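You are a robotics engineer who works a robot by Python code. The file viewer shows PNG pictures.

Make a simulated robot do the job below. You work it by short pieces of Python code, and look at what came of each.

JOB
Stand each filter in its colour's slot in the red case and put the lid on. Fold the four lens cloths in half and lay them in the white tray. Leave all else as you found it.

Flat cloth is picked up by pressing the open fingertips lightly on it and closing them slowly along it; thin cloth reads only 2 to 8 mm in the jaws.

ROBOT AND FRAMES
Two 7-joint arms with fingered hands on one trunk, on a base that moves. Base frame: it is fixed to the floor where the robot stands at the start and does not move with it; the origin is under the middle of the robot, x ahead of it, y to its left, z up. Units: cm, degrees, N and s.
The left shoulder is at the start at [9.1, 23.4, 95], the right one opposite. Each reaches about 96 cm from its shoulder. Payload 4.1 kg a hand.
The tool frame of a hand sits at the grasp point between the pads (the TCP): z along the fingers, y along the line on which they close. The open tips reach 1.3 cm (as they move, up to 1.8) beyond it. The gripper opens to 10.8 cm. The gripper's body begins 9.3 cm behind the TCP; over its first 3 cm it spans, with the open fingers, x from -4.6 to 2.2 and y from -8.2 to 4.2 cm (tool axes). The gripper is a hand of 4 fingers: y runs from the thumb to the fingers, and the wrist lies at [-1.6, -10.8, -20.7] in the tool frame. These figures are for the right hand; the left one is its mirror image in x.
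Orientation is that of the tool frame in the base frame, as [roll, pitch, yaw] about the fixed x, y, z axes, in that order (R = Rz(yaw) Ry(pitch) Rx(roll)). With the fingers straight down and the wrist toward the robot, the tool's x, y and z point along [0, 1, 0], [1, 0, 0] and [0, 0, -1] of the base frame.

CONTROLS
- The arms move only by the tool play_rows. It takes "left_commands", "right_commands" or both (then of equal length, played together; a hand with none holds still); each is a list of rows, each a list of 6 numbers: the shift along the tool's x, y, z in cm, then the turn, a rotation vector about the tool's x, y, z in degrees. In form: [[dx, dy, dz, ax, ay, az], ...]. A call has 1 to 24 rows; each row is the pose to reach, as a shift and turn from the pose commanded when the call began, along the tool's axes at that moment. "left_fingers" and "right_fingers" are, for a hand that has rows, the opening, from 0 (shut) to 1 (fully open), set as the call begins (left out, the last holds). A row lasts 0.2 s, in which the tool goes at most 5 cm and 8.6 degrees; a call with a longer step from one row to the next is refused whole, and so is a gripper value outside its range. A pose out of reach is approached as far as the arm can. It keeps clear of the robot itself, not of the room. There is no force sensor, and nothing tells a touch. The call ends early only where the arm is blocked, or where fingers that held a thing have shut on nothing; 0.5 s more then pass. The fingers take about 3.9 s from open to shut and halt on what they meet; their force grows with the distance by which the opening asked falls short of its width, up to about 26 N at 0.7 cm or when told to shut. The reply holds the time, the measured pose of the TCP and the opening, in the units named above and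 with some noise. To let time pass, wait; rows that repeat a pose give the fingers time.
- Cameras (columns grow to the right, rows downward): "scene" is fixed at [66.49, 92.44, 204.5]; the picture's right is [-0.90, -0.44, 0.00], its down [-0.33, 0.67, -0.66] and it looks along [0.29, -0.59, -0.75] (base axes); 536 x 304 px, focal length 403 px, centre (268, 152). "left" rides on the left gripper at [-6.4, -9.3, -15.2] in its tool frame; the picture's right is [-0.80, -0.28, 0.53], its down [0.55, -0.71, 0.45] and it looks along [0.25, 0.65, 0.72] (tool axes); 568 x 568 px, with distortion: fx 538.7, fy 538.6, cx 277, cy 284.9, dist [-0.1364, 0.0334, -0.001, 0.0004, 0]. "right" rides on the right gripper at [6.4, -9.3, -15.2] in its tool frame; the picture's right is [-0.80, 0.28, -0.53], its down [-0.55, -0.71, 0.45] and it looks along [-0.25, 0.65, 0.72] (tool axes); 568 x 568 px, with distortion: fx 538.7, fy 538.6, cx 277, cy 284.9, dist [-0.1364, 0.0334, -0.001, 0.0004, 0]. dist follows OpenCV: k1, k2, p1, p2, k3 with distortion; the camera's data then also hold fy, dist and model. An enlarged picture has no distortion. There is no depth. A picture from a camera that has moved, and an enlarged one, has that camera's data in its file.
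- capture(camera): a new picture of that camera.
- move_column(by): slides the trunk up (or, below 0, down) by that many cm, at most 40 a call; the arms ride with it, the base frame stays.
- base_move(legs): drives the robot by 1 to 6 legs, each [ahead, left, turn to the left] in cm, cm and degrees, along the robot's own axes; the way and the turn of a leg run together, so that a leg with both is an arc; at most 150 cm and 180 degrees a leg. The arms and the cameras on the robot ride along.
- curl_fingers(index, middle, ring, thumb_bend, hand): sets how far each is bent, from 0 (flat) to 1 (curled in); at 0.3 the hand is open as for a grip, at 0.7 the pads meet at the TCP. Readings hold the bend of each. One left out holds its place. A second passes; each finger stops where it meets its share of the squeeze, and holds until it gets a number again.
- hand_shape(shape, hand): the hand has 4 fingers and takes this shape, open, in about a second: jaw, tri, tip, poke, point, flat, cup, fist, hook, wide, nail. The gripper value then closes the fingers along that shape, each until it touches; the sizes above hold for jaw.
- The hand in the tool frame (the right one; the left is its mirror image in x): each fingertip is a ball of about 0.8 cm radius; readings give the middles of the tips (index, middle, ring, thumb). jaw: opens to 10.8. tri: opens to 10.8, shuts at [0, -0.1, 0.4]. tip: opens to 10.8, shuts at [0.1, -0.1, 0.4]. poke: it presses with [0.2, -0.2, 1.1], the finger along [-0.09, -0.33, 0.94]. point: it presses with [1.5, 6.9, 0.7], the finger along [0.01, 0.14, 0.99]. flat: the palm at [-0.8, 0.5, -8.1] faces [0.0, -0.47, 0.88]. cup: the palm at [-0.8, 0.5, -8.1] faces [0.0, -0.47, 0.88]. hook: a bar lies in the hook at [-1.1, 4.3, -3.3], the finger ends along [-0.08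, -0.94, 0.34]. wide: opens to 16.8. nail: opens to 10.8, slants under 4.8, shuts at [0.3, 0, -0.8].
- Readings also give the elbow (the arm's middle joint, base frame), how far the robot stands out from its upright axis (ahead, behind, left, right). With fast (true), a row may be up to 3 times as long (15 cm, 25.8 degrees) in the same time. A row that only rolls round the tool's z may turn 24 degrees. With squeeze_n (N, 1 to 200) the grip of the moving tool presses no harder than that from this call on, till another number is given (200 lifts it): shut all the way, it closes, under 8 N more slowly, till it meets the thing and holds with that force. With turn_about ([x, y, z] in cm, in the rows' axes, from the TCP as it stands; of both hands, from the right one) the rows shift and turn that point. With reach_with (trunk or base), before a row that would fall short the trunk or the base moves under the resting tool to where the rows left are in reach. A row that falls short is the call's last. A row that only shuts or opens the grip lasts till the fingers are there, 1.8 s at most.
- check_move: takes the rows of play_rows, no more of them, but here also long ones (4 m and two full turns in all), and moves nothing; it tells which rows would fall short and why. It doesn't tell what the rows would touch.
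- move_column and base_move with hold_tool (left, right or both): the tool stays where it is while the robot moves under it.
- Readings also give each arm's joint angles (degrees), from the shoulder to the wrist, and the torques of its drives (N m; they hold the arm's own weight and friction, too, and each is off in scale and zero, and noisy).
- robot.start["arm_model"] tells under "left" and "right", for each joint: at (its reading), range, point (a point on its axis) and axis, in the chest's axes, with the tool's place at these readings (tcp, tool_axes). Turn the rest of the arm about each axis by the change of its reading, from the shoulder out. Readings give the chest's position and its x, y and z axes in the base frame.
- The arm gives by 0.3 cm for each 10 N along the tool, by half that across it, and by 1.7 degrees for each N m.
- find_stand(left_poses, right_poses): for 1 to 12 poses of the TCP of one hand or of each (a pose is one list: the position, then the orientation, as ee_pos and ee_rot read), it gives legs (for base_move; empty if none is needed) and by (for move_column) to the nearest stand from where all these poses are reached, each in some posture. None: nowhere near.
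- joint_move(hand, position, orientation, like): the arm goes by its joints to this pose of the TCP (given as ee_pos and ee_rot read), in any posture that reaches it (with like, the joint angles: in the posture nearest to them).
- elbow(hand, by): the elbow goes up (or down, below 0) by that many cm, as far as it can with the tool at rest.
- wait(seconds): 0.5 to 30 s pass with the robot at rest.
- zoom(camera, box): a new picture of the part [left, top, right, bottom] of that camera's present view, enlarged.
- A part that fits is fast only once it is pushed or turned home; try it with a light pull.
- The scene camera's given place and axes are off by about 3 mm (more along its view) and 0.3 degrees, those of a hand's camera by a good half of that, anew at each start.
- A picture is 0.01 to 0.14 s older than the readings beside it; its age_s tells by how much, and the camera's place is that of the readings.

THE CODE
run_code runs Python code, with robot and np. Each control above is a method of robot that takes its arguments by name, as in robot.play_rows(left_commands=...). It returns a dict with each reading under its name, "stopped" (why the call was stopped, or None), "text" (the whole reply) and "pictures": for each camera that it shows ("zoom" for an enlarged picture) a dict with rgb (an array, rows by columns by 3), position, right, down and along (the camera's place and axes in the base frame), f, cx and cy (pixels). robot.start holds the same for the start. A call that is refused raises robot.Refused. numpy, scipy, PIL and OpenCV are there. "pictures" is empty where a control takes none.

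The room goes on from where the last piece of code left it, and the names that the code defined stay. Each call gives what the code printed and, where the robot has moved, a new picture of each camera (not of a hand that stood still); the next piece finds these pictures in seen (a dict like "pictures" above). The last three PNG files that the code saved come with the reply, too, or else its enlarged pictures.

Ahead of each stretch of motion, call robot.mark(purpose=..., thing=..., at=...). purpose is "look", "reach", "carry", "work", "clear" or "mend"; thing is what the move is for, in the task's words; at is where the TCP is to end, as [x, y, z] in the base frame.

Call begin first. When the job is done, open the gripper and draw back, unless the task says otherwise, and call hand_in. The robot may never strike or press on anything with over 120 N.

Request:
begin()

```text
The code runs in /workdir/runs/start0.
t: 0.0
left_ee_pos: [60.94, 28.96, 102.87]
left_ee_rot: [-179.9, 0.0, 90.0]
left_finger_gap: 10.76
left_shape: jaw
left_bend: [0.3, 0.3, 0.3, 0.3]
left_fingertips: [[-0.83, 6.13, 0.37], [1.02, 6.21, 0.4], [2.78, 6.14, -0.02], [0.76, -6.1, 0.24]]
left_joint angles: [75.0, 63.0, -22.5, 113.6, 74.9, -112.8, 54.7]
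left_joint torques: [17.91, 7.98, 7.99, -0.81, -1.32, 0.49, 0.02]
left_elbow: [36.5, 50.1, 98.8]
right_ee_pos: [64.73, -23.79, 100.8]
right_ee_rot: [-179.8, -0.1, 89.9]
right_finger_gap: 10.8
right_shape: jaw
right_bend: [0.3, 0.3, 0.3, 0.3]
right_fingertips: [[0.87, 6.09, 0.39], [-1.01, 6.14, 0.41], [-2.75, 6.13, -0.07], [-0.71, -6.13, 0.24]]
right_joint angles: [100.2, 70.7, -63.3, 87.5, -94.6, 85.8, -139.7]
right_joint torques: [20.06, 3.29, 8.84, -2.19, 0.28, -0.62, -0.08]
right_elbow: [33.5, -49.2, 110.1]
trunk travel left (down, up): [-44.1, 49.9]
robot x, y, heading: [-0.11, 0.07, -0.2]
stands out: [73.0, 29.0, 58.0, 56.0]
chest position: [0.4, -0.0, 93.44]
chest axes: [[1.0, 0.0, -0.0042], [0.0, 1.0, 0.0], [0.0042, 0.0, 1.0]]
at 0 s; pictures: scene, right, left
```

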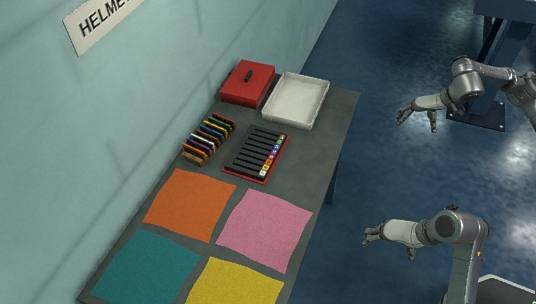

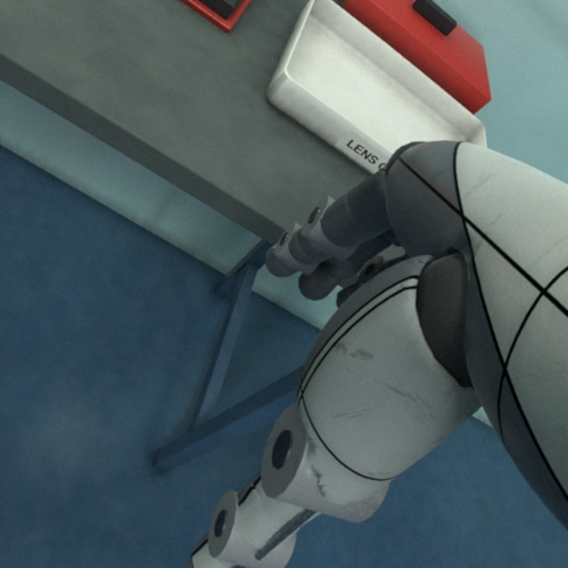

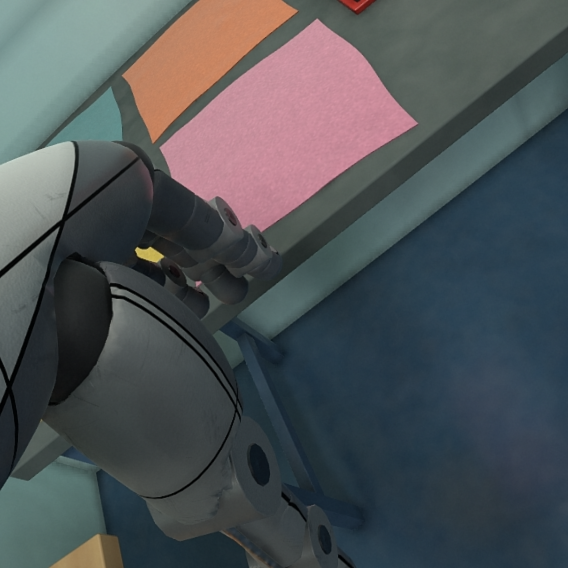

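```python
import numpy as np, cv2, json
from PIL import Image
print(robot.start.keys())
for k,v in robot.start.items():
    if k not in ('pictures','text'): print(k, v)
for c,p in robot.start['pictures'].items():
    print(c,{k:(v if k!='rgb' else v.shape) for k,v in p.items()})
z1=robot.zoom(camera='scene',box=[170,95,300,195])['pictures']['zoom']
print({k:(v if k!='rgb' else v.shape) for k,v in z1.items()})
z2=robot.zoom(camera='scene',box=[210,45,350,145])['pictures']['zoom']
z3=robot.zoom(camera='scene',box=[70,150,330,304])['pictures']['zoom']
```

```text
dict_keys(['stopped', 'text', 't', 'left_ee_pos', 'left_ee_rot', 'left_finger_gap', 'left_shape', 'left_bend', 'left_fingertips', 'left_joint angles', 'left_joint torques', 'left_elbow', 'right_ee_pos', 'right_ee_rot', 'right_finger_gap', 'right_shape', 'right_bend', 'right_fingertips', 'right_joint angles', 'right_joint torques', 'right_elbow', 'trunk travel left (down, up)', 'robot x, y, heading', 'stands out', 'chest position', 'chest axes', 'pictures', 'arm_model'])
stopped None
t 0.0
left_ee_pos [60.94, 28.96, 102.87]
left_ee_rot [-179.9, 0.0, 90.0]
left_finger_gap 10.76
left_shape jaw
left_bend [0.3, 0.3, 0.3, 0.3]
left_fingertips [[-0.83, 6.13, 0.37], [1.02, 6.21, 0.4], [2.78, 6.14, -0.02], [0.76, -6.1, 0.24]]
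left_joint angles [75.0, 63.0, -22.5, 113.6, 74.9, -112.8, 54.7]
left_joint torques [17.91, 7.98, 7.99, -0.81, -1.32, 0.49, 0.02]
left_elbow [36.5, 50.1, 98.8]
right_ee_pos [64.73, -23.79, 100.8]
right_ee_rot [-179.8, -0.1, 89.9]
right_finger_gap 10.8
right_shape jaw
right_bend [0.3, 0.3, 0.3, 0.3]
right_fingertips [[0.87, 6.09, 0.39], [-1.01, 6.14, 0.41], [-2.75, 6.13, -0.07], [-0.71, -6.13, 0.24]]
right_joint angles [100.2, 70.7, -63.3, 87.5, -94.6, 85.8, -139.7]
right_joint torques [20.06, 3.29, 8.84, -2.19, 0.28, -0.62, -0.08]
right_elbow [33.5, -49.2, 110.1]
trunk travel left (down, up) [-44.1, 49.9]
robot x, y, heading [-0.11, 0.07, -0.2]
stands out [73.0, 29.0, 58.0, 56.0]
chest position [0.4, -0.0, 93.44]
chest axes [[1.0, 0.0, -0.0042], [0.0, 1.0, 0.0], [0.0042, 0.0, 1.0]]
arm_model {'left': {'at': [75.04, 62.97, -22.51, 113.64, 74.9, -112.76, 54.66], 'range': [[-66.0, 170.0], [-23.0, 147.0], [-147.0, 147.0], [2.0, 144.0], [-164.0, 164.0], [-115.0, 115.0], [-172.0, 172.0]], 'point': [[6.6, 16.56, 0.06], [8.7, 23.44, 1.61], [16.44, 31.92, 2.1], [36.07, 50.13, 5.48], [40.64, 43.68, 13.17], [49.09, 30.57, 30.58], [52.43, 30.57, 26.21]], 'axis': [[0.0013, -0.9553, -0.2956], [0.2542, -0.2856, 0.924], [-0.6736, -0.7379, -0.0427], [0.5439, -0.4556, -0.7047], [-0.1885, 0.752, -0.6317], [-0.6478, -0.5786, -0.4956], [-0.6077, 0.0002, 0.7942]], 'slides': [False, False, False, False, False, False, False], 'tcp': [60.07, 28.95, 9.97], 'tool_axes': [[0.0, 1.0, -0.0003], [1.0, 0.0, 0.0074], [0.0074, -0.0003, -1.0]]}, 'right': {'at': [100.21, 70.68, -63.35, 87.52, -94.55, 85.79, -139.72], 'range': [[-66.0, 170.0], [-23.0, 147.0], [-147.0, 147.0], [2.0, 144.0], [-164.0, 164.0], [-115.0, 115.0], [-172.0, 172.0]], 'point': [[6.6, -16.57, 0.06], [8.73, -23.17, 2.51], [15.44, -31.63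, 6.43], [33.07, -49.25, 16.78], [41.7, -44.86, 22.06], [52.96, -25.44, 28.57], [56.29, -25.44, 24.19]], 'axis': [[-0.0013, -0.9554, 0.2955], [0.1812, -0.2908, -0.9395], [0.5841, -0.7367, 0.3407], [-0.5168, -0.0139, 0.856], [0.6506, 0.6435, 0.4033], [-0.5137, 0.764, -0.3905], [0.6056, 0.0005, -0.7958]], 'slides': [False, False, False, False, False, False, False], 'tcp': [63.88, -23.8, 7.93], 'tool_axes': [[0.001, 1.0, 0.0013], [1.0, -0.001, 0.0047], [0.0047, 0.0013, -1.0]]}}
scene {'position': array([ 66.49,  92.44, 204.5 ]), 'right': array([-0.898, -0.44 ,  0.   ]), 'down': array([-0.33  ,  0.6736, -0.6613]), 'along': array([ 0.2909, -0.5938, -0.7501]), 'f': 402.9, 'cx': 268.0, 'cy': 152.0, 'age_s': 0.068, 'rgb': (304, 536, 3)}
right {'position': array([ 55.44, -17.37, 116.07]), 'right': array([ 0.2844, -0.7995,  0.5292]), 'down': array([-0.7095, -0.5468, -0.4447]), 'along': array([ 0.6448, -0.249 , -0.7227]), 'f': 538.7, 'cx': 277.0, 'cy': 284.9, 'fy': 538.6, 'dist': array([-0.1364,  0.0334, -0.001 ,  0.0004,  0.    ]), 'model': 'radial', 'age_s': 0.037, 'rgb': (568, 568, 3)}
left {'position': array([ 51.65,  22.56, 118.23]), 'right': array([-0.2855, -0.7973, -0.5318]), 'down': array([-0.7065,  0.55  , -0.4454]), 'along': array([ 0.6476,  0.2485, -0.7203]), 'f': 538.7, 'cx': 277.0, 'cy': 284.9, 'fy': 538.6, 'dist': array([-0.1364,  0.0334, -0.001 ,  0.0004,  0.    ]), 'model': 'radial', 'age_s': 0.022, 'rgb': (568, 568, 3)}
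{'position': array([ 66.49,  92.44, 204.5 ]), 'right': array([-0.898, -0.44 ,  0.   ]), 'down': array([-0.33  ,  0.6736, -0.6613]), 'along': array([ 0.2909, -0.5938, -0.7501]), 'f': 1224.8, 'cx': 368.3, 'cy': 173.3, 'age_s': 0.068, 'rgb': (304, 536, 3)}
at 0 s; pictures: 002_zoom.png, 003_zoom.png, 004_zoom.png
```

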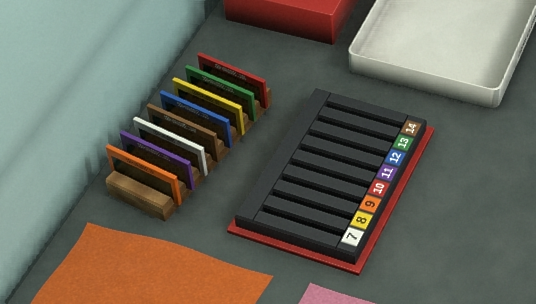

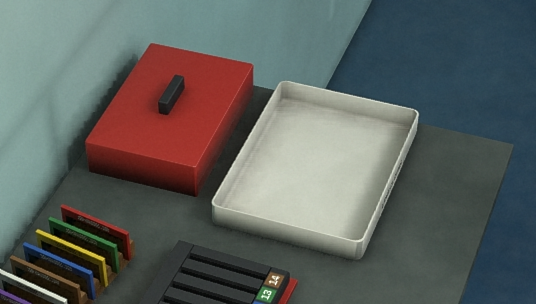

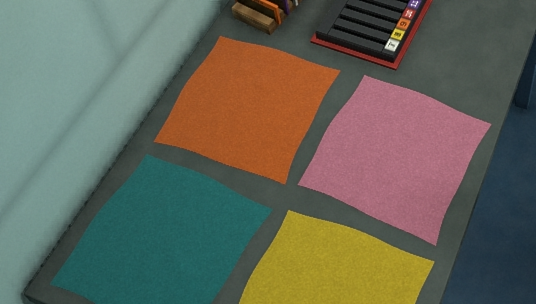

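```python
from scipy.spatial.transform import Rotation as Rot
from scipy.optimize import least_squares
def ray(p,u,v):
    if 'dist' in p and p.get('dist') is not None and np.any(np.array(p['dist'])!=0):
        K=np.array([[p['f'],0,p['cx']],[0,p.get('fy',p['f']),p['cy']],[0,0,1]])
        x,y=cv2.undistortPointsIter(np.array([[[u,v]]],float),K,np.array(p['dist'],float),None,None,(cv2.TERM_CRITERIA_COUNT|cv2.TERM_CRITERIA_EPS,100,1e-9))[0,0]
    else:
        x=(u-p['cx'])/p['f'];y=(v-p['cy'])/p.get('fy',p['f'])
    d=x*np.array(p['right'])+y*np.array(p['down'])+np.array(p['along'])
    return np.array(p['position'],float),d/np.linalg.norm(d)
def onz(p,u,v,z):
    o,d=ray(p,u,v);return o+d*(z-o[2])/d[2]
def proj(p,P):
    P=np.atleast_2d(np.array(P,float))-np.array(p['position'])
    x=P@np.array(p['right']);y=P@np.array(p['down']);z=P@np.array(p['along'])
    x=x/z;y=y/z
    if 'dist' in p and p.get('dist') is not None:
        k1,k2,p1,p2,k3=p['dist'];r2=x*x+y*y;s=1+k1*r2+k2*r2*r2+k3*r2**3
        x,y=x*s+2*p1*x*y+p2*(r2+2*x*x),y*s+p1*(r2+2*y*y)+2*p2*x*y
    return np.stack([p['f']*x+p['cx'],p.get('fy',p['f'])*y+p['cy']],1)
def tri(*obs):
    A=np.zeros((3,3));b=np.zeros(3);rs=[]
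    for p,u,v in obs:
        o,d=ray(p,u,v);M=np.eye(3)-np.outer(d,d);A+=M;b+=M@o;rs.append((o,M))
    X=np.linalg.solve(A,b)
    return X,[round(float(np.linalg.norm(M@(X-o))),2) for o,M in rs]
def save(p,name,scale=1,crop=None):
    im=p['rgb'] if isinstance(p,dict) else p
    if crop: im=im[crop[1]:crop[3],crop[0]:crop[2]]
    im=cv2.resize(np.ascontiguousarray(im),None,fx=scale,fy=scale,interpolation=cv2.INTER_CUBIC)
    Image.fromarray(im).save(name)
np.set_printoptions(precision=2,suppress=True,linewidth=150)
S0=robot.start['pictures']
def zoom(cam,box): return robot.zoom(camera=cam,box=box)['pictures']['zoom']
zr=zoom('scene',[165,112,254,168]); save(zr,'a.png',2)
zc=zoom('scene',[205,125,305,187]); save(zc,'b.png',2)
zl=zoom('scene',[205,55,295,112]); save(zl,'c.png',2)
print(tri((z3,490,124),(S0['left'],417,124)))
print(tri((z3,365,75),(S0['left'],318,19)))
print(tri((z3,299,185),(S0['left'],159,148)))
print(tri((z3,286,184),(S0['left'],153,143)))
print(tri((z3,154,142),(S0['left'],122,75)))
print(tri((z3,340,70),(S0['left'],298,11)))
```

```text
(array([86.35, 16.92, 86.09]), [0.18, 0.18])
(array([111.07,  16.99,  85.85]), [0.2, 0.2])
(array([110.51,  41.6 ,  85.85]), [0.37, 0.37])
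(array([112.59,  42.33,  85.79]), [0.4, 0.4])
(array([137.49,  45.28,  85.55]), [0.48, 0.48])
(array([115.76,  18.04,  85.84]), [0.17, 0.17])
at 0 s; pictures: a.png, b.png, c.png
```

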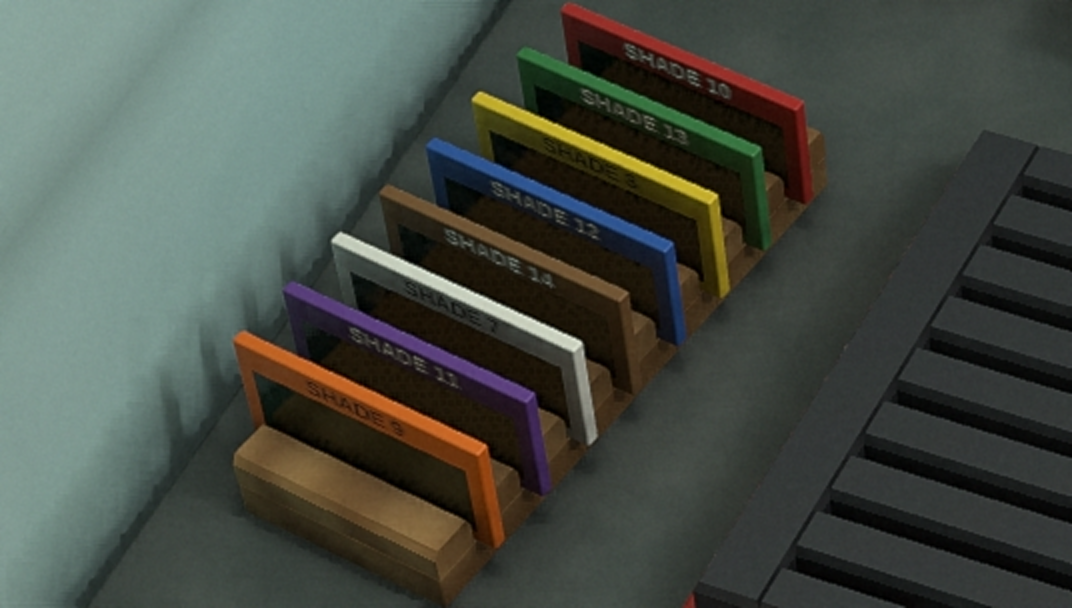

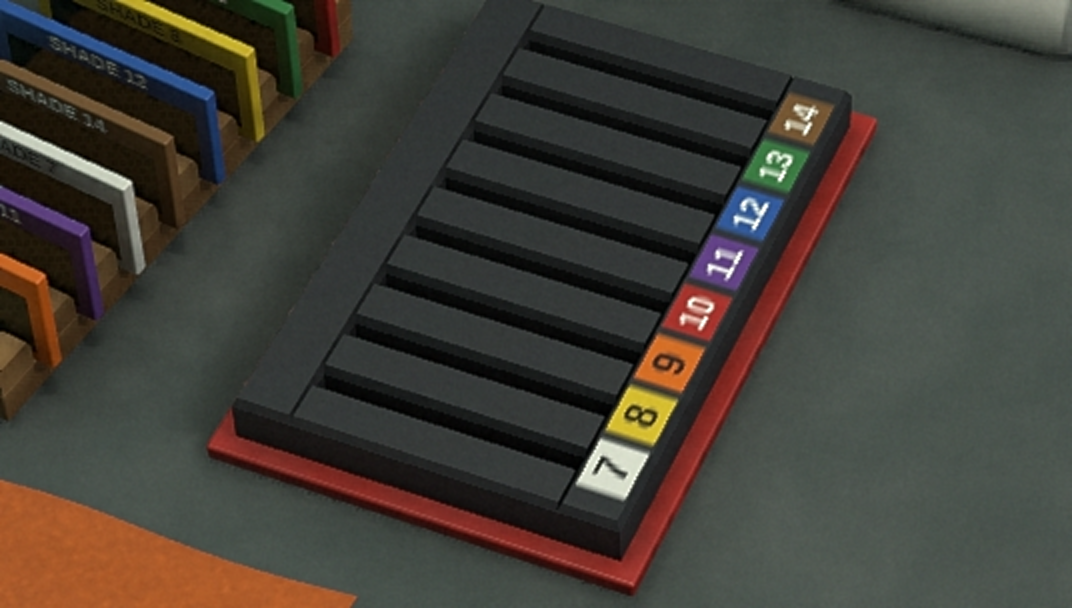

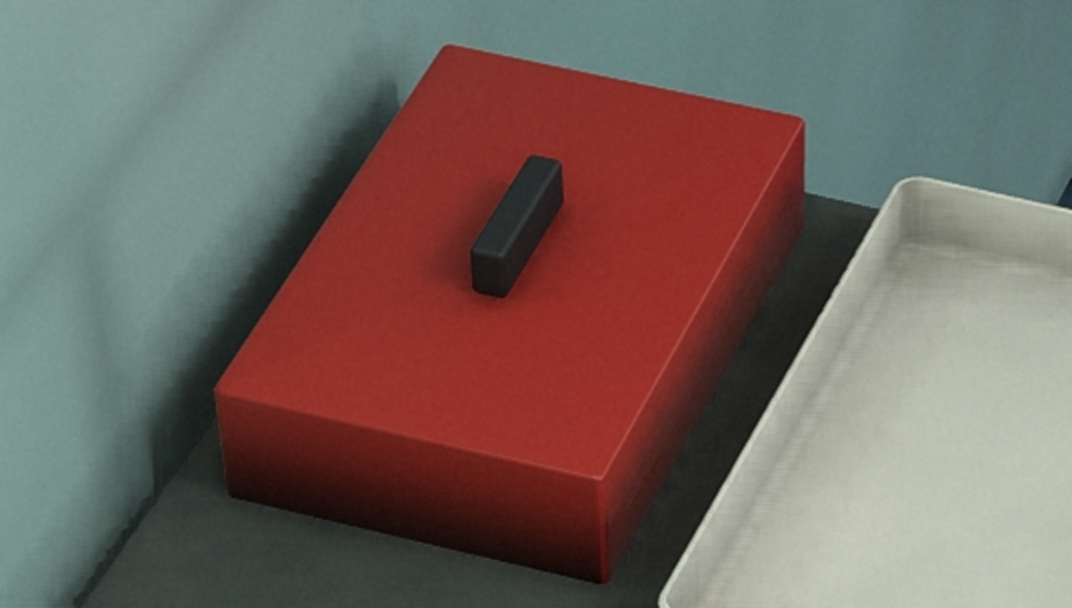

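```python
ZT=85.8
def h(p,u,v,z,s=2): return onz(p,(u+0.5)/s-0.5,(v+0.5)/s-0.5,z)
def vert(p,top,bot,zb,s=2):
    B=h(p,*bot,zb,s); o,d=ray(p,(top[0]+.5)/s-.5,(top[1]+.5)/s-.5)
    t=(B[:2]-o[:2])@d[:2]/(d[:2]@d[:2]); return B,o+t*d
print('lid',vert(zl,(603,478),(605,583),ZT),vert(zl,(215,389),(229,495),ZT))
for uv in [(215,389),(603,478),(805,119),(445,44)]: print(h(zl,*uv,ZT+7.3))
print('handle',vert(zl,(502,256),(504,297),ZT+7.3))
for uv in [(471,251),(502,256),(562,158),(531,154)]: print(h(zl,*uv,ZT+10))
print('case')
for uv in [(208,450),(634,590),(877,119)]: print(h(zc,*uv,ZT+0.6))
print(vert(zc,(620,521),(621,558),ZT+0.6),vert(zc,(233,402),(236,437),ZT+0.6))
for uv in [(233,402),(620,521),(851,92),(490,-5)]: print(h(zc,*uv,ZT+3))
print('rack')
print(vert(zr,(436,564),(444,603),ZT),vert(zr,(484,455),(497,548),ZT+1))
print('tray')
print(vert(z2,(360,243),(359,260),ZT,1))
for uv in [(211,203),(362,243),(420,110),(281,80)]: print(h(z2,*uv,ZT+3.5,1))
print('cloth')
for n,c in dict(orange=[(220,37),(340,70),(286,184),(154,142)],pink=[(365,75),(490,124),(436,245),(299,185)],teal=[(147,155),(272,208),(52,285)],yellow=[(289,210),(434,262)]).items():
    print(n,[h(z3,*uv,ZT,1) for uv in c])
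print('table',[h(S0['scene'],*uv,ZT,1) for uv in [(360,92),(288,302),(78,300),(218,97)]])
save(S0['right'],'a.png',3,(150,0,500,220))
zz=zoom('right',[170,0,500,200]);save(zz,'b.png',2)
```

```text
lid (array([127.79, -21.29,  85.8 ]), array([127.75, -21.31,  91.42])) (array([144.21, -19.2 ,  85.8 ]), array([144.27, -19.16,  91.48]))
[143.16 -17.56  93.1 ]
[126.84 -19.61  93.1 ]
[129.63 -43.85  93.1 ]
[145.95 -41.8   93.1 ]
handle (array([135.53, -27.71,  93.1 ]), array([135.53, -27.71,  95.19]))
[136.42 -26.78  95.8 ]
[135.15 -27.04  95.8 ]
[135.94 -33.77  95.8 ]
[137.21 -33.45  95.8 ]
case
[123.81  15.09  86.4 ]
[106.21  13.88  86.4 ]
[107.94 -12.13  86.4 ]
(array([107.31,  12.76,  86.4 ]), array([107.33,  12.77,  88.66])) (array([123.17,  14.06,  86.4 ]), array([123.13,  14.03,  88.5 ]))
[122.98  14.23  88.8 ]
[107.28  12.87  88.8 ]
[108.66 -10.92  88.8 ]
[124.43  -9.42  88.8 ]
rack
(array([131.93,  16.73,  85.8 ]), array([131.94,  16.73,  87.94])) (array([131.05,  14.43,  86.8 ]), array([130.96,  14.35,  91.72]))
tray
(array([102.19, -19.73,  85.8 ]), array([102.31, -19.69,  89.02]))
[123.56 -17.65  89.3 ]
[101.98 -19.54  89.3 ]
[104.78 -49.31  89.3 ]
[126.3  -46.79  89.3 ]
cloth
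orange [array([140.2 ,  21.46,  85.8 ]), array([115.69,  18.22,  85.8 ]), array([112.31,  42.71,  85.8 ]), array([137.01,  45.84,  85.8 ])]
pink [array([110.99,  17.19,  85.8 ]), array([86.31, 16.93, 85.8 ]), array([85.56, 41.45, 85.8 ]), array([110.28,  41.92,  85.8 ])]
teal [array([136.48,  48.43,  85.8 ]), array([112.07,  47.41,  85.8 ]), array([135.22,  72.89,  85.8 ])]
yellow [array([109.41,  46.5 ,  85.8 ]), array([84.69, 44.11, 85.8 ])]
table [array([ 91.08, -52.3 ,  85.8 ]), array([81.2 , 48.97, 85.8 ]), array([137.39,  75.84,  85.8 ]), array([146.97, -21.1 ,  85.8 ])]
at 0 s; pictures: a.png, b.png
```

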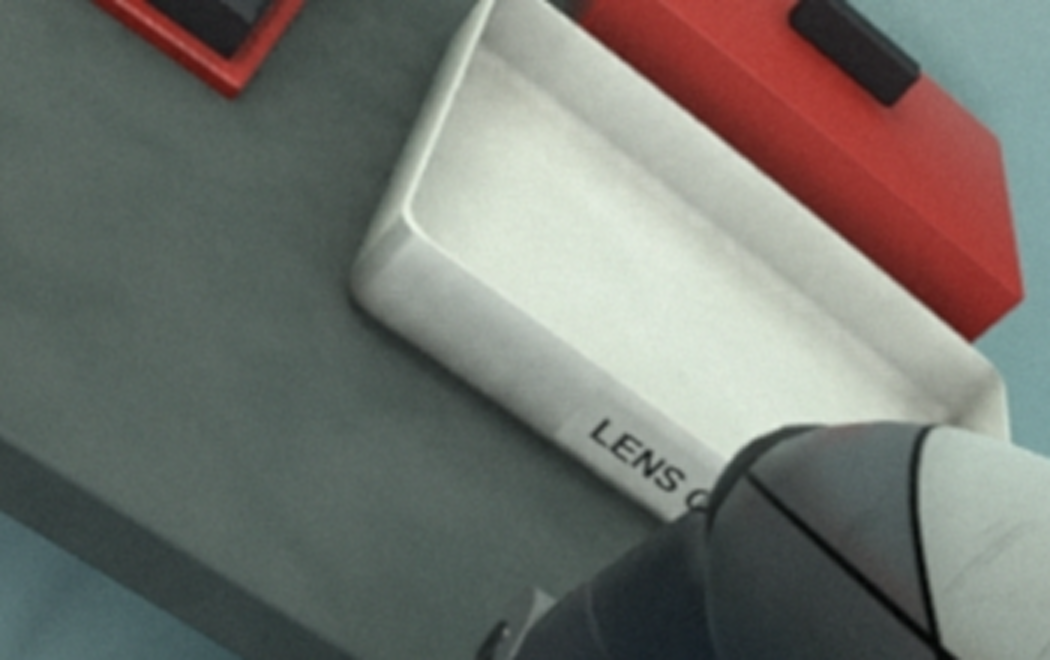

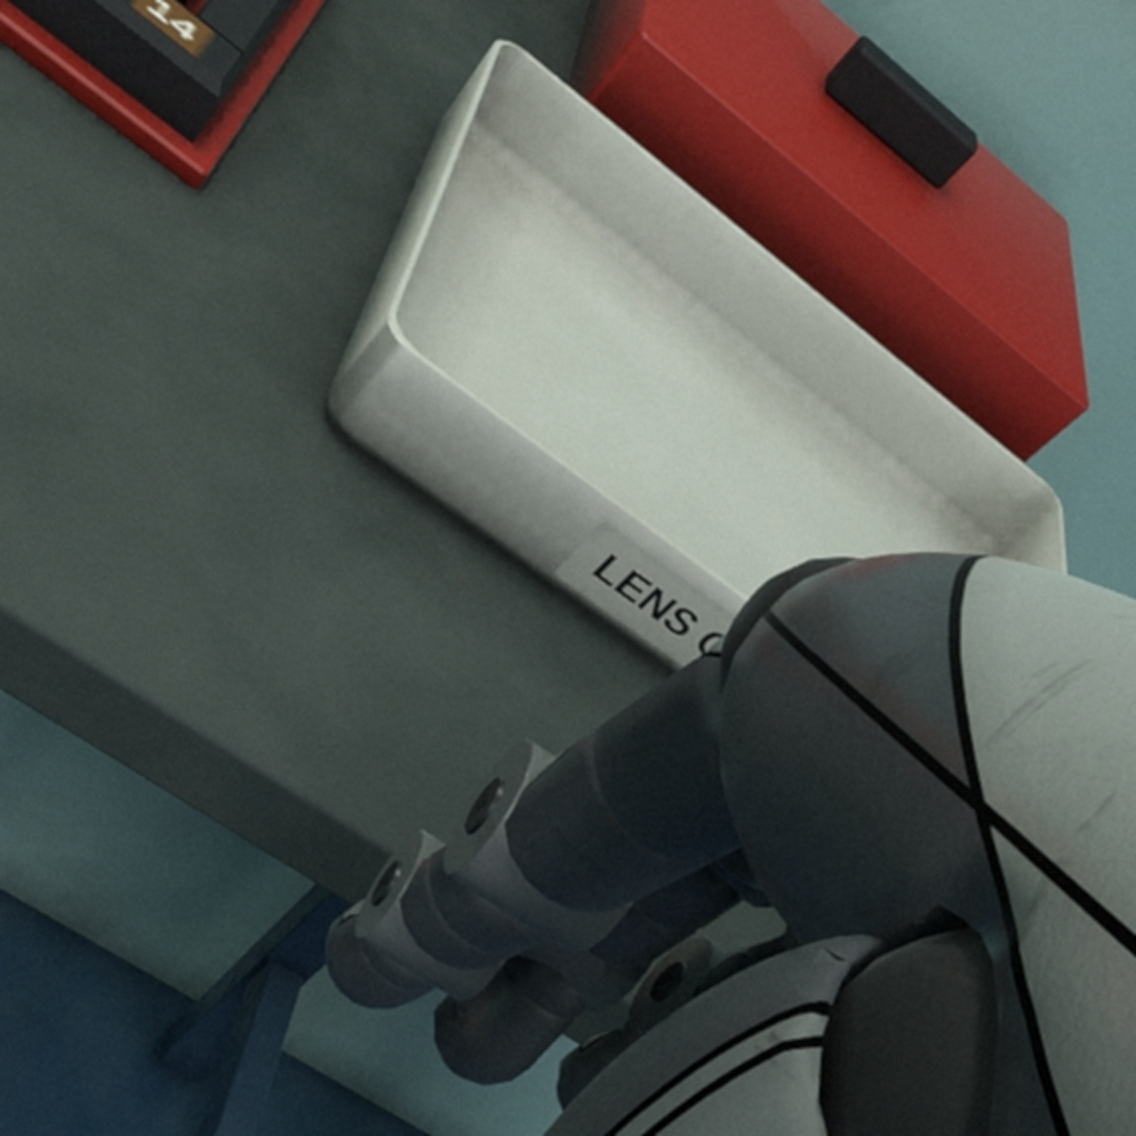

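```python
za=zoom('scene',[385,80,474,140]); save(za,'a.png',2)
zb=zoom('scene',[350,205,439,265]); save(zb,'b.png',2)
zd=zoom('scene',[350,180,536,304]); save(zd,'c.png',2)
ZF=91.7
tops=dict(orange=[(239,336),(485,450)],purple=[(288,286),(533,394)],white=[(336,237),(579,343)],brown=[(384,189),(624,293)],blue=[(431,142),(670,243)],yellow=[(476,96),(715,196)],green=[(521,51),(758,148)],red=[(566,7),(801,102)])
for n,(a,b) in tops.items():
    A=h(zr,*a,ZF);B=h(zr,*b,ZF);print(n,(A+B)/2,np.linalg.norm(A-B).round(2),np.degrees(np.arctan2(*(A-B)[[1,0]])).round(1))
for yaw in (185,191):
  for pitch in (0,15):
    poses=[[136.5,15.5,91,180,pitch,yaw],[140,-6,91,180,pitch,yaw],[115,11,91,180,pitch,yaw],[117,-8,91,180,pitch,yaw]]
    try:
        r=robot.find_stand(right_poses=poses);print(yaw,pitch,r['text'])
    except Exception as e: print(e)
```

```text
orange [136.35  13.76  91.7 ] 10.61 -4.0
purple [136.2   10.91  91.7 ] 10.52 -3.2
white [136.01   8.13  91.7 ] 10.51 -3.3
brown [135.81   5.36  91.7 ] 10.47 -3.4
blue [135.59   2.54  91.7 ] 10.46 -3.2
yellow [135.36  -0.22  91.7 ] 10.53 -3.3
green [135.16  -3.02  91.7 ] 10.48 -3.1
red [134.91  -5.81  91.7 ] 10.46 -3.1
185 0 legs: [[75.0, 7.5, 0.0]]
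by: 20.0
185 15 legs: [[67.5, 7.5, 0.0], [0.0, 0.0, 15.0]]
by: 0.0
191 0 legs: [[82.5, 0.0, 0.0]]
by: 20.0
191 15 legs: [[67.5, 7.5, 0.0], [0.0, 0.0, 15.0]]
by: 0.0
at 0 s; pictures: scene, a.png, b.png, c.png
```

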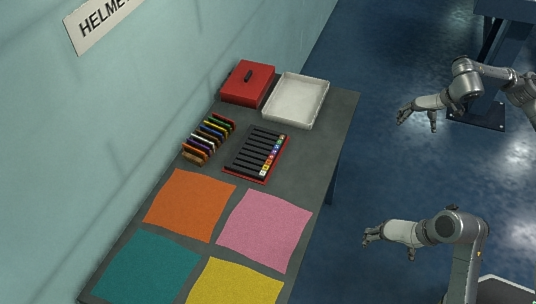

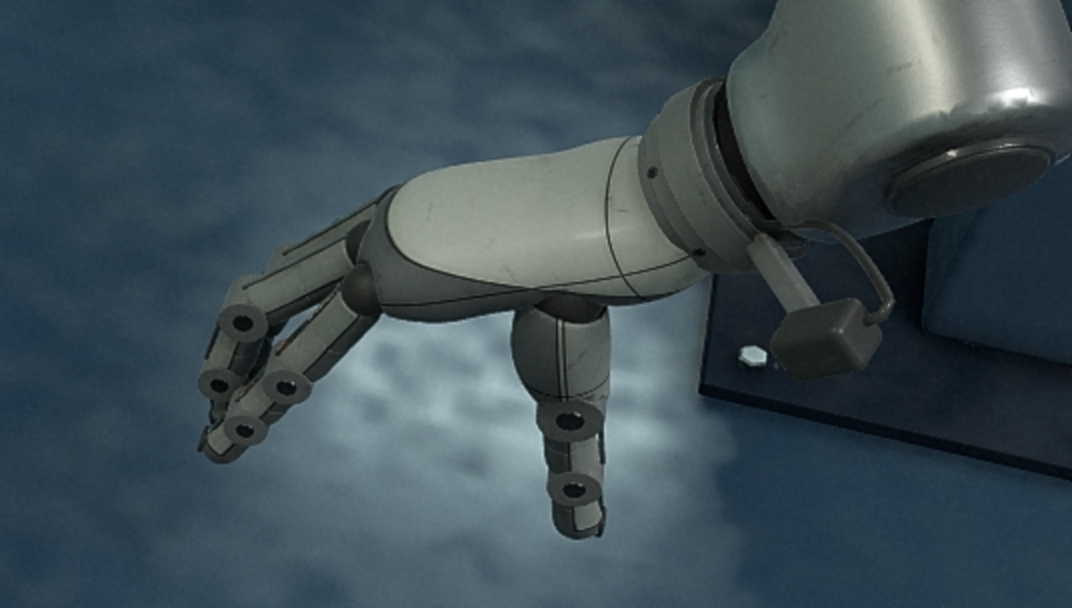

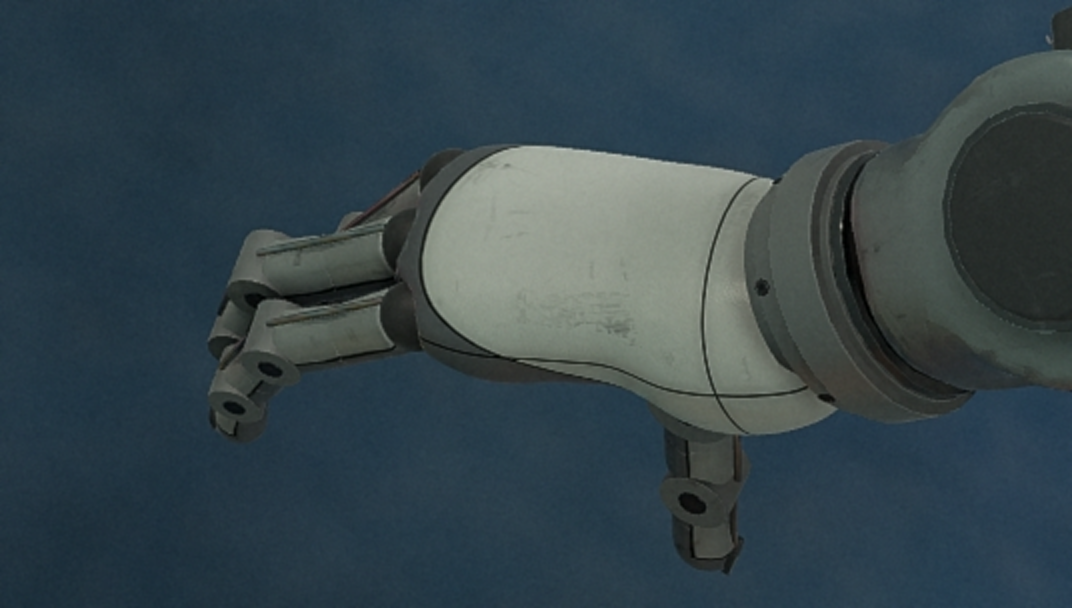

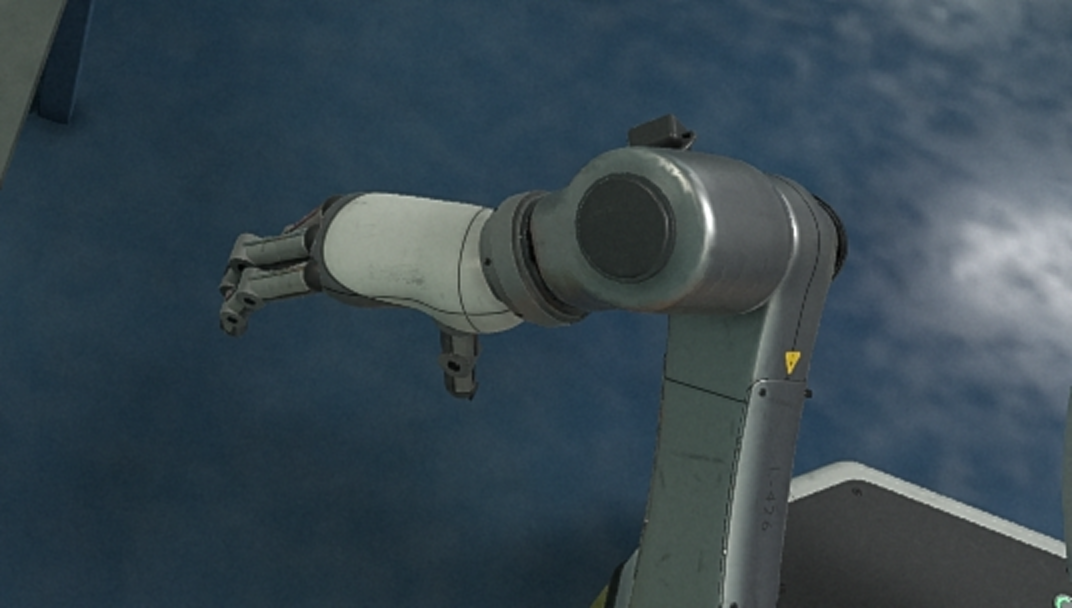

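```python
AM=robot.start['arm_model']
def RPY(r): return Rot.from_euler('xyz',r,degrees=True).as_matrix()
def toRPY(R): return Rot.from_matrix(R).as_euler('xyz',degrees=True)
def fk(hand,q,pts=False):
    m=AM[hand];R=np.eye(3);t=np.zeros(3);P=[]
    for i in range(7):
        a=np.array(m['axis'][i]);a=a/np.linalg.norm(a);p=np.array(m['point'][i])
        P.append(R@p+t)
        Ri=Rot.from_rotvec(a*np.radians(q[i]-m['at'][i])).as_matrix()
        t=R@(p-Ri@p)+t;R=R@Ri
    pos=R@np.array(m['tcp'])+t;Rt=R@np.array(m['tool_axes']).T
    return (pos,Rt,P) if pts else (pos,Rt)
def Rz(a): return RPY([0,0,a])
def ik(hand,pos,R,base,q0=None,w=0.002):
    # base = x,y,heading,chest z
    B=Rz(base[2]);p=B.T@(np.array(pos)-np.array([base[0],base[1],base[3]]))-np.array([0.4,0,0]);Rl=B.T@R
    m=AM[hand];lo,hi=np.array(m['range']).T
    q0=np.array(m['at'] if q0 is None else q0,float)
    def f(q):
        a,b=fk(hand,q);return np.r_[a-p,Rot.from_matrix(b@Rl.T).as_rotvec()*30,w*(q-q0)]
    s=least_squares(f,np.clip(q0,lo+3.1,hi-3.1),bounds=(lo+3,hi-3))
    P=fk(hand,s.x,True)[2]
    el=B@(P[3]+[0.4,0,0])+[base[0],base[1],base[3]]
    return s.x,np.linalg.norm(s.fun[:6]),el
def toolR(yaw,tilt=0,lean=0):
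    # yaw: rpy yaw with fingers down; tilt about tool y; lean about tool x
    return RPY([180,0,yaw])@RPY([0,tilt,0])@RPY([lean,0,0])
print(toolR(176,-12))
print('base corner',[onz(zd,425,231,z) for z in (20,30,40)],[onz(zd,535,272,z) for z in (20,30,40)])
for base in [(55,5,30,115),(55,10,35,120),(50,5,40,118),(58,5,20,118),(55,0,30,115)]:
    print(base)
    q=None
    for pos,R in [([116,11,104],toolR(184,-12)),([136.3,13.8,91],toolR(176,-12)),([136.3,13.8,99],toolR(176,-12)),([135,-6,91],toolR(176,-12)),([115,11,91],toolR(184,-12)),([117,-8,91],toolR(184,-12)),([137,-32,93],toolR(96.5)),([116,2,94],toolR(94))]:
        q,e,el=ik('right',pos,R,base,q);print('  ',pos,q.round(0),round(e,2),el.round(0))
```

```text
[[-0.98  0.07  0.21]
 [ 0.07  1.   -0.01]
 [-0.21  0.   -0.98]]
base corner [array([  7.19, -30.35,  20.  ]), array([ 10.4, -23.7,  30. ]), array([ 13.62, -17.04,  40.  ])] [array([-12.59, -30.87,  20.  ]), array([ -8.31, -24.19,  30.  ]), array([ -4.02, -17.51,  40.  ])]
(55, 5, 30, 115)
   [116, 11, 104] [ 136.   74. -144.  121.  -98.   14. -169.] 7.7 [102. -24. 141.]
   [136.3, 13.8, 91] [ 110.   52. -144.   73. -161.  -26.  -97.] 2.22 [110.  -9. 132.]
   [136.3, 13.8, 99] [ 115.   55. -144.   73. -161.  -31.  -95.] 4.96 [109. -11. 135.]
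   [135, -6, 91] [ 105.   74. -144.   75. -161.  -36. -115.] 5.29 [108. -24. 130.]
   [115, 11, 91] [ 123.   64. -144.  119. -161.    1. -106.] 1.88 [106. -17. 138.]
   [117, -8, 91] [ 109.   93. -144.  115. -161.  -10. -136.] 9.44 [102. -35. 130.]
   [137, -32, 93] [  -2.   96.   -8.   74.  -90.   45. -169.] 1.32 [ 95. -44. 118.]
   [116, 2, 94] [  35.   70.  -20.  127. -129.  101. -108.] 0.0 [105. -33. 107.]
(55, 10, 35, 120)
   [116, 11, 104] [ 130.   89. -144.  126. -109.   20. -169.] 7.79 [104. -23. 140.]
   [136.3, 13.8, 91] [ 104.   63. -144.   77. -161.  -24. -105.] 1.83 [112.  -7. 135.]
   [136.3, 13.8, 99] [ 110.   68. -144.   78. -161.  -28. -105.] 5.34 [111. -10. 138.]
   [135, -6, 91] [  97.   83. -144.   73. -161.  -40. -122.] 4.26 [109. -20. 132.]
   [115, 11, 91] [ 113.   80. -144.  120. -147.    4. -135.] 2.49 [108. -18. 138.]
   [117, -8, 91] [  98.  103. -144.  109. -161.  -19. -145.] 8.72 [101. -31. 132.]
   [137, -32, 93] [  88.   98. -144.   64. -161.  -20.  -67.] 6.67 [103. -30. 130.]
   [116, 2, 94] [ 121.   91. -144.  131. -133.   56.  -72.] 0.0 [104. -24. 138.]
(50, 5, 40, 118)
   [116, 11, 104] [ 131.   90. -144.  120. -106.   21. -169.] 9.1 [101. -24. 139.]
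   [136.3, 13.8, 91] [ 101.   63. -144.   65. -161.  -31. -101.] 2.55 [109.  -7. 131.]
   [136.3, 13.8, 99] [ 106.   66. -144.   63. -161.  -38. -100.] 5.79 [108.  -9. 134.]
   [135, -6, 91] [  95.   81. -144.   62. -161.  -46. -116.] 4.24 [107. -19. 129.]
   [115, 11, 91] [ 113.   80. -144.  115. -161.    0. -118.] 4.04 [105. -18. 136.]
   [117, -8, 91] [ 100.  102. -144.  102. -161.  -23. -139.] 9.47 [100. -32. 130.]
   [137, -32, 93] [  83.   95. -144.   52. -161.  -29.  -59.] 7.38 [103. -29. 127.]
   [116, 2, 94] [ 124.   92. -144.  123. -125.   55.  -79.] 0.0 [102. -25. 136.]
(58, 5, 20, 118)
   [116, 11, 104] [ 138.   50. -144.  115. -161.  -11.  -93.] 1.44 [100. -16. 150.]
   [136.3, 13.8, 91] [ 110.   35. -143.   69. -161.  -26.  -92.] 0.0 [110.  -8. 134.]
   [136.3, 13.8, 99] [ 117.   38. -144.   71. -161.  -30.  -90.] 1.36 [108.  -9. 139.]
   [135, -6, 91] [ 108.   59. -144.   79. -161.  -30. -112.] 1.92 [109. -24. 134.]
   [115, 11, 91] [ 119.   49. -137.  113. -150.   -0. -114.] 0.0 [107. -16. 141.]
   [117, -8, 91] [ 113.   76. -144.  116. -161.   -9. -129.] 4.38 [103. -33. 136.]
   [137, -32, 93] [  53.   93.  -71.   76.  -83.   36. -169.] 0.06 [ 96. -45. 123.]
   [116, 2, 94] [  67.   68.  -63.  125. -128.   87.  -92.] 0.0 [108. -33. 119.]
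(55, 0, 30, 115)
   [116, 11, 104] [ 135.   67. -144.  117.  -92.    9. -169.] 6.83 [102. -24. 143.]
   [136.3, 13.8, 91] [ 110.   45. -144.   69. -161.  -26.  -92.] 1.82 [110. -10. 132.]
   [136.3, 13.8, 99] [ 116.   49. -144.   70. -161.  -30.  -91.] 4.22 [108. -12. 135.]
   [135, -6, 91] [ 107.   70. -144.   78. -161.  -31. -112.] 4.52 [109. -26. 131.]
   [115, 11, 91] [ 125.   55. -144.  115. -161.   -0.  -98.] 0.15 [106. -16. 140.]
   [117, -8, 91] [ 113.   87. -144.  118. -161.   -5. -129.] 7.54 [104. -36. 132.]
   [137, -32, 93] [  88.  103. -118.   78.  -72.   29. -169.] 0.02 [ 98. -45. 127.]
   [116, 2, 94] [ 100.   77. -102.  124. -119.   72.  -79.] 0.0 [108. -30. 130.]
at 0 s; pictures: none, as the robot has not moved
```

```python
rng=np.random.default_rng(0)
def margin(hand,q):
    lo,hi=np.array(AM[hand]['range']).T;return np.min(np.minimum(q-lo,hi-q))
def ikall(hand,pos,R,base,n=12):
    lo,hi=np.array(AM[hand]['range']).T;out=[]
    for i in range(n):
        q0=lo+(hi-lo)*(0.15+0.7*rng.random(7))
        q,e,el=ik(hand,pos,R,base,q0,w=0.0005)
        if e<0.1: out.append((q,el))
    return out
import time;t0=time.time()
for hand,yaw,tilt,base in [('right',176,-12,(58,5,20,118)),('left',-4,12,(58,0,-20,118)),('right',-4,12,(58,25,0,118))]:
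    print(hand,yaw,base)
    for pos in ([135.7,4,91],[116,2,91]):
        print(' ',pos)
        for q,el in ikall(hand,pos,toolR(yaw,tilt),base,10): print('    ',q.round(0),el.round(0),margin(hand,q).round(0))
print(time.time()-t0)
```

```text
right 176 (58, 5, 20, 118)
  [135.7, 4, 91]
     [ 103.   57. -144.   86.   27.   21.   59.] [110. -23. 132.] 3.0
     [  95.   -6.  113.   71.  -51.  -91. -119.] [104.  10. 119.] 17.0
     [  47.   47.  -24.   68. -100.   72.  122.] [107. -27. 104.] 43.0
     [  44.   41.  -14.   69. -108.   78.  120.] [107. -25. 101.] 37.0
     [ 45.  48. -29.  92.  73. -72. -34.] [107. -28. 103.] 43.0
     [ 42.  40. -18.  92.  67. -80. -37.] [106. -25.  99.] 35.0
  [116, 2, 91]
     [ 58.  79. -69. 113. -91.  38. 155.] [103. -40. 119.] 17.0
     [ 73.  80. -89. 113. -87.  29. 155.] [104. -38. 124.] 17.0
     [  27.   56.  -18.  112. -106.   72.  149.] [ 99. -37. 101.] 23.0
     [ 23.  52. -20. 133.  62. -79. -12.] [ 98. -36.  97.] 11.0
     [111. -19. 144. 133. 126.  99.  13.] [ 95.  19. 124.] 3.0
     [ 108.  -20.  127.  114.  -56. -100. -145.] [ 96.  18. 122.] 3.0
     [ 21.  44. -14. 133.  60. -87. -16.] [ 97. -33.  93.] 11.0
     [ 22.  46. -16. 133.  61. -85. -15.] [ 97. -34.  94.] 11.0
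     [ 105.   75. -141.  125.    4.   -7.   69.] [105. -33. 133.] 6.0
     [ 120.   61. -144.  117. -146.    0. -122.] [106. -24. 141.] 3.0
left -4 (58, 0, -20, 118)
  [135.7, 4, 91]
     [  47.   12.   22.   85.   37. -112.  -69.] [104.  14.  95.] 3.0
     [  74.   -6.   75.   73.  -21. -112. -110.] [105.  -2. 108.] 3.0
     [ 41.  32.  -3.  88.  63. -95. -53.] [105.  26.  97.] 20.0
     [ 74.  66. -93.  70. -40.  43.  96.] [109.  36. 120.] 54.0
     [105.   6. 144.  89. 107.  83.  24.] [107.  -1. 126.] 3.0
     [ 46.  47. -22.  65. -96.  77. 109.] [107.  33. 104.] 38.0
     [  42.   33.    4.   66. -118.   92.  105.] [106.  27.  98.] 23.0
     [ 46.  48. -22.  65. -95.  76. 109.] [107.  33. 104.] 39.0
     [ 45.  47. -21.  65. -96.  77. 109.] [107.  33. 104.] 38.0
  [116, 2, 91]
     [ 59.  77. -71. 110. -82.  38. 141.] [104.  44. 119.] 31.0
     [ 54.  78. -66. 132.  71. -41.  -7.] [103.  45. 117.] 12.0
     [ 69.  80. -87. 133.  68. -32.  -2.] [104.  44. 123.] 11.0
     [ 26.  53. -22. 131.  69. -76. -19.] [99. 41. 99.] 13.0
     [ 53.  77. -65. 132.  71. -42.  -7.] [103.  45. 117.] 12.0
     [ 120.   59. -143.  117. -161.   -4. -112.] [106.  28. 141.] 3.0
     [ 51.  75. -59. 110. -86.  44. 142.] [103.  44. 116.] 30.0
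     [  27.   49.  -14.  109. -105.   79.  138.] [99. 39. 98.] 34.0
right -4 (58, 25, 0, 118)
  [135.7, 4, 91]
     [  67.  -20.   51.   72.  100.   91. -108.] [ 97.  19. 103.] 3.0
     [  95.   28. -112.   47.  -93.   85.  -45.] [105.  -2. 124.] 30.0
     [  90.   32. -102.   73.   77.  -92.  158.] [105.  -5. 122.] 14.0
     [  59.    2.  -12.   54.  -22. -112.  110.] [100.   7. 100.] 3.0
     [  93.   32. -106.   73.   80.  -90.  158.] [105.  -4. 123.] 14.0
     [  71.   28.  -66.   69.   45. -112.  145.] [104.  -6. 110.] 3.0
     [111. -11. 144.  65.  28.  51. -86.] [100.  21. 126.] 3.0
     [  91.   30.  -99.   47. -104.   90.  -46.] [105.  -3. 122.] 25.0
     [  89.   30.  -92.   47. -110.   93.  -46.] [105.  -4. 121.] 22.0
     [  80.   32.  -85.   71.   63. -103.  153.] [105.  -7. 116.] 12.0
  [116, 2, 91]
     [ 120.   31. -144.   98.  -77.   61.  -13.] [101.  -0. 139.] 3.0
     [ 102.   46. -114.   99.  -97.   88.  -11.] [102. -12. 131.] 27.0
     [  82.   50.  -84.  100. -112.  108.  -17.] [101. -17. 121.] 7.0
14.431652069091797
at 0 s; pictures: none, as the robot has not moved
```

```python
ST=dict(robot.start)
def upd(r):
    ST.update({k:v for k,v in r.items() if k!='pictures'})
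    if r.get('stopped'): print('STOPPED:',r['stopped'])
    return r
def pose(hand): return np.array(ST[hand+'_ee_pos'],float),RPY(ST[hand+'_ee_rot'])
def show(*hands):
    for hd in hands: print(hd,ST[hd+'_ee_pos'],ST[hd+'_ee_rot'],'gap',ST[hd+'_finger_gap'],'tips',ST[hd+'_fingertips'],'q',ST[hd+'_joint angles'],'el',ST[hd+'_elbow'])
    print('t',ST['t'],'base',ST['robot x, y, heading'],'chest',ST['chest position'])
def leg_to(x,y,hd):
    x0,y0,h0=ST['robot x, y, heading'];th=np.radians(hd-h0)
    d=Rz(h0)[:2,:2].T@np.array([x-x0,y-y0])
    if abs(th)>1e-4:
        M=np.array([[np.sin(th),-(1-np.cos(th))],[1-np.cos(th),np.sin(th)]])/th;d=np.linalg.solve(M,d)
    return [float(d[0]),float(d[1]),float(hd-h0)]
for base in [(50,0,-20,118),(50,-5,-20,120),(52,-5,-15,120)]:
    q=None;print(base)
    for pos,R in [([120,6,125],toolR(70)),([125,10,112],toolR(30,6)),([136.3,13.8,99],toolR(-4,12)),([136.3,13.8,91],toolR(-4,12)),([135,-6,91],toolR(-4,12)),([115,11,91],toolR(4,12)),([117,-8,91],toolR(4,12))]:
        q,e,el=ik('left',pos,R,base,q);print('  ',pos,q.round(0),round(e,2),el.round(0))
robot.mark(purpose='reach',thing='filters',at=[136,14,100])
r=upd(robot.move_column(by=25));show('left')
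r=upd(robot.base_move(legs=[leg_to(50,-2,-20)]));show('left','right');print(r['text'])
```

```text
(50, 0, -20, 118)
   [120, 6, 125] [  72.   62.  -25.  110.   71. -109.   51.] 0.0 [102.  34. 122.]
   [125, 10, 112] [ 53.  62. -17. 104.  78. -89.  -0.] 0.0 [ 99.  39. 113.]
   [136.3, 13.8, 99] [ 57.  51. -19.  62.  86. -88. -66.] 0.0 [102.  32. 111.]
   [136.3, 13.8, 91] [ 52.  48. -20.  60.  84. -82. -71.] 0.0 [101.  31. 107.]
   [135, -6, 91] [ 60.  33. -27.  60.  74. -76. -56.] 0.0 [103.  20. 106.]
   [115, 11, 91] [ 20.  50.  -6. 121.  71. -84. -30.] 0.0 [88. 42. 96.]
   [117, -8, 91] [ 38.  33. -24. 110.  55. -85. -19.] 0.0 [95. 27. 95.]
(50, -5, -20, 120)
   [120, 6, 125] [  65.   67.  -20.  113.   72. -106.   48.] 0.0 [100.  34. 122.]
   [125, 10, 112] [ 46.  65. -11. 104.  80. -88.  -5.] 0.0 [ 97.  37. 114.]
   [136.3, 13.8, 99] [ 55.  53. -16.  59.  86. -89. -72.] 0.0 [101.  28. 112.]
   [136.3, 13.8, 91] [ 50.  49. -17.  56.  85. -84. -77.] 0.0 [100.  28. 109.]
   [135, -6, 91] [ 55.  36. -23.  63.  74. -77. -60.] 0.0 [102.  18. 107.]
   [115, 11, 91] [ 14.  50.   1. 119.  74. -84. -38.] 0.0 [85. 38. 97.]
   [117, -8, 91] [ 32.  34. -18. 113.  56. -86. -25.] 0.0 [93. 24. 95.]
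(52, -5, -15, 120)
   [120, 6, 125] [  69.   61.  -24.  114.   72. -106.   49.] 0.0 [100.  34. 122.]
   [125, 10, 112] [ 51.  60. -17. 105.  79. -88.  -4.] 0.0 [ 97.  37. 114.]
   [136.3, 13.8, 99] [ 57.  48. -20.  61.  86. -88. -70.] 0.0 [101.  30. 112.]
   [136.3, 13.8, 91] [ 53.  45. -21.  58.  85. -83. -75.] 0.0 [100.  29. 108.]
   [135, -6, 91] [ 58.  31. -27.  63.  74. -76. -59.] 0.0 [102.  19. 107.]
   [115, 11, 91] [ 19.  49.  -7. 120.  73. -83. -36.] 0.0 [86. 40. 98.]
   [117, -8, 91] [ 35.  32. -24. 112.  55. -85. -23.] 0.0 [94. 25. 95.]
left [60.89, 28.98, 127.81] [-179.9, 0.0, 90.0] gap 10.76 tips [[-0.83, 6.13, 0.37], [1.02, 6.21, 0.4], [2.78, 6.14, -0.02], [0.76, -6.1, 0.24]] q [74.8, 63.0, -22.4, 113.9, 75.0, -112.8, 54.8] el [36.4, 50.2, 123.7]
t 3.3 base [-0.11, 0.07, -0.2] chest [0.46, 0.01, 118.49]
left [117.4, 4.02, 127.77] [-179.8, 0.0, 69.9] gap 10.76 tips [[-0.83, 6.13, 0.37], [1.02, 6.21, 0.4], [2.78, 6.14, -0.02], [0.76, -6.1, 0.24]] q [75.0, 63.0, -22.4, 113.7, 75.0, -112.9, 54.8] el [101.6, 32.4, 123.7]
right [102.86, -46.81, 125.72] [-179.7, -0.1, 69.8] gap 10.8 tips [[0.87, 6.09, 0.39], [-1.01, 6.14, 0.41], [-2.75, 6.13, -0.07], [-0.71, -6.13, 0.24]] q [100.1, 70.7, -63.2, 87.5, -94.6, 86.0, -139.7] el [64.7, -59.9, 135.0]
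t 7.4 base [50.36, -1.87, -20.0] chest [50.67, -2.36, 118.4]
t: 7.4
left_ee_pos: [117.4, 4.02, 127.77]
left_ee_rot: [-179.8, 0.0, 69.9]
left_finger_gap: 10.76
left_shape: jaw
left_bend: [0.3, 0.3, 0.3, 0.3]
left_fingertips: [[-0.83, 6.13, 0.37], [1.02, 6.21, 0.4], [2.78, 6.14, -0.02], [0.76, -6.1, 0.24]]
left_joint angles: [75.0, 63.0, -22.4, 113.7, 75.0, -112.9, 54.8]
left_joint torques: [17.94, 8.49, 8.31, -0.68, -1.25, 0.4, 0.07]
left_elbow: [101.6, 32.4, 123.7]
right_ee_pos: [102.86, -46.81, 125.72]
right_ee_rot: [-179.7, -0.1, 69.8]
right_finger_gap: 10.8
right_shape: jaw
right_bend: [0.3, 0.3, 0.3, 0.3]
right_fingertips: [[0.87, 6.09, 0.39], [-1.01, 6.14, 0.41], [-2.75, 6.13, -0.07], [-0.71, -6.13, 0.24]]
right_joint angles: [100.1, 70.7, -63.2, 87.5, -94.6, 86.0, -139.7]
right_joint torques: [20.74, 3.94, 9.22, -1.93, 0.25, -0.41, 0.01]
right_elbow: [64.7, -59.9, 135.0]
trunk travel left (down, up): [-69.1, 24.9]
robot x, y, heading: [50.36, -1.87, -20.0]
stands out: [73.0, 29.0, 58.0, 56.0]
chest position: [50.67, -2.36, 118.4]
chest axes: [[0.939, -0.344, -0.0049], [0.344, 0.939, -0.0001], [0.0046, -0.0016, 1.0]]
at 7 s; pictures: scene, right, left
```

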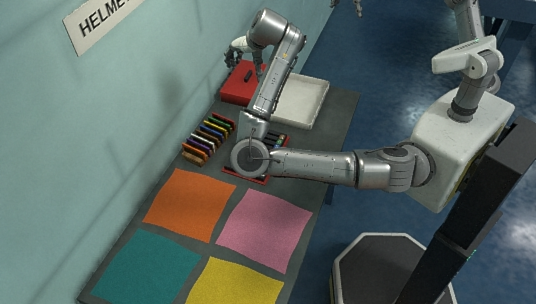

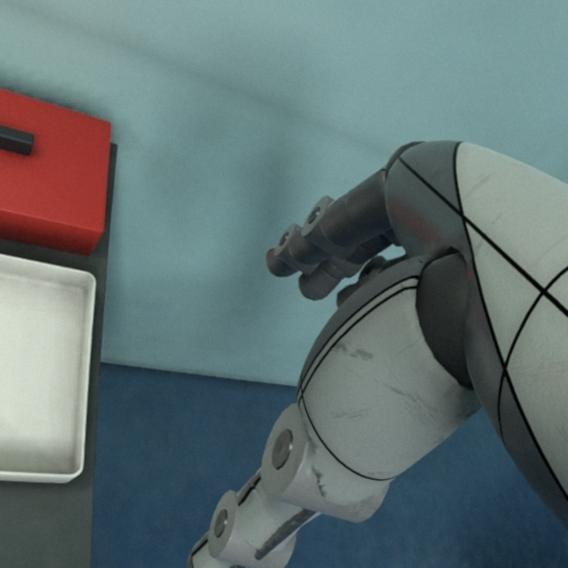

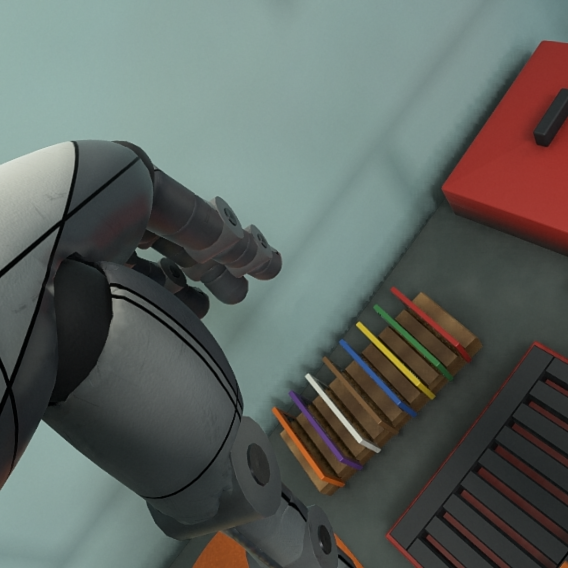

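```python
L1=seen['left'];R1=seen['right']
l1r=zoom('left',[260,275,490,505]);save(l1r,'a.png',2)
l1c=zoom('left',[338,338,568,568]);save(l1c,'b.png',2)
l1l=zoom('left',[338,30,568,260]);save(l1l,'c.png',2)
r1l=zoom('right',[0,70,200,270])
```

```text
at 7 s; pictures: a.png, b.png, c.png
```

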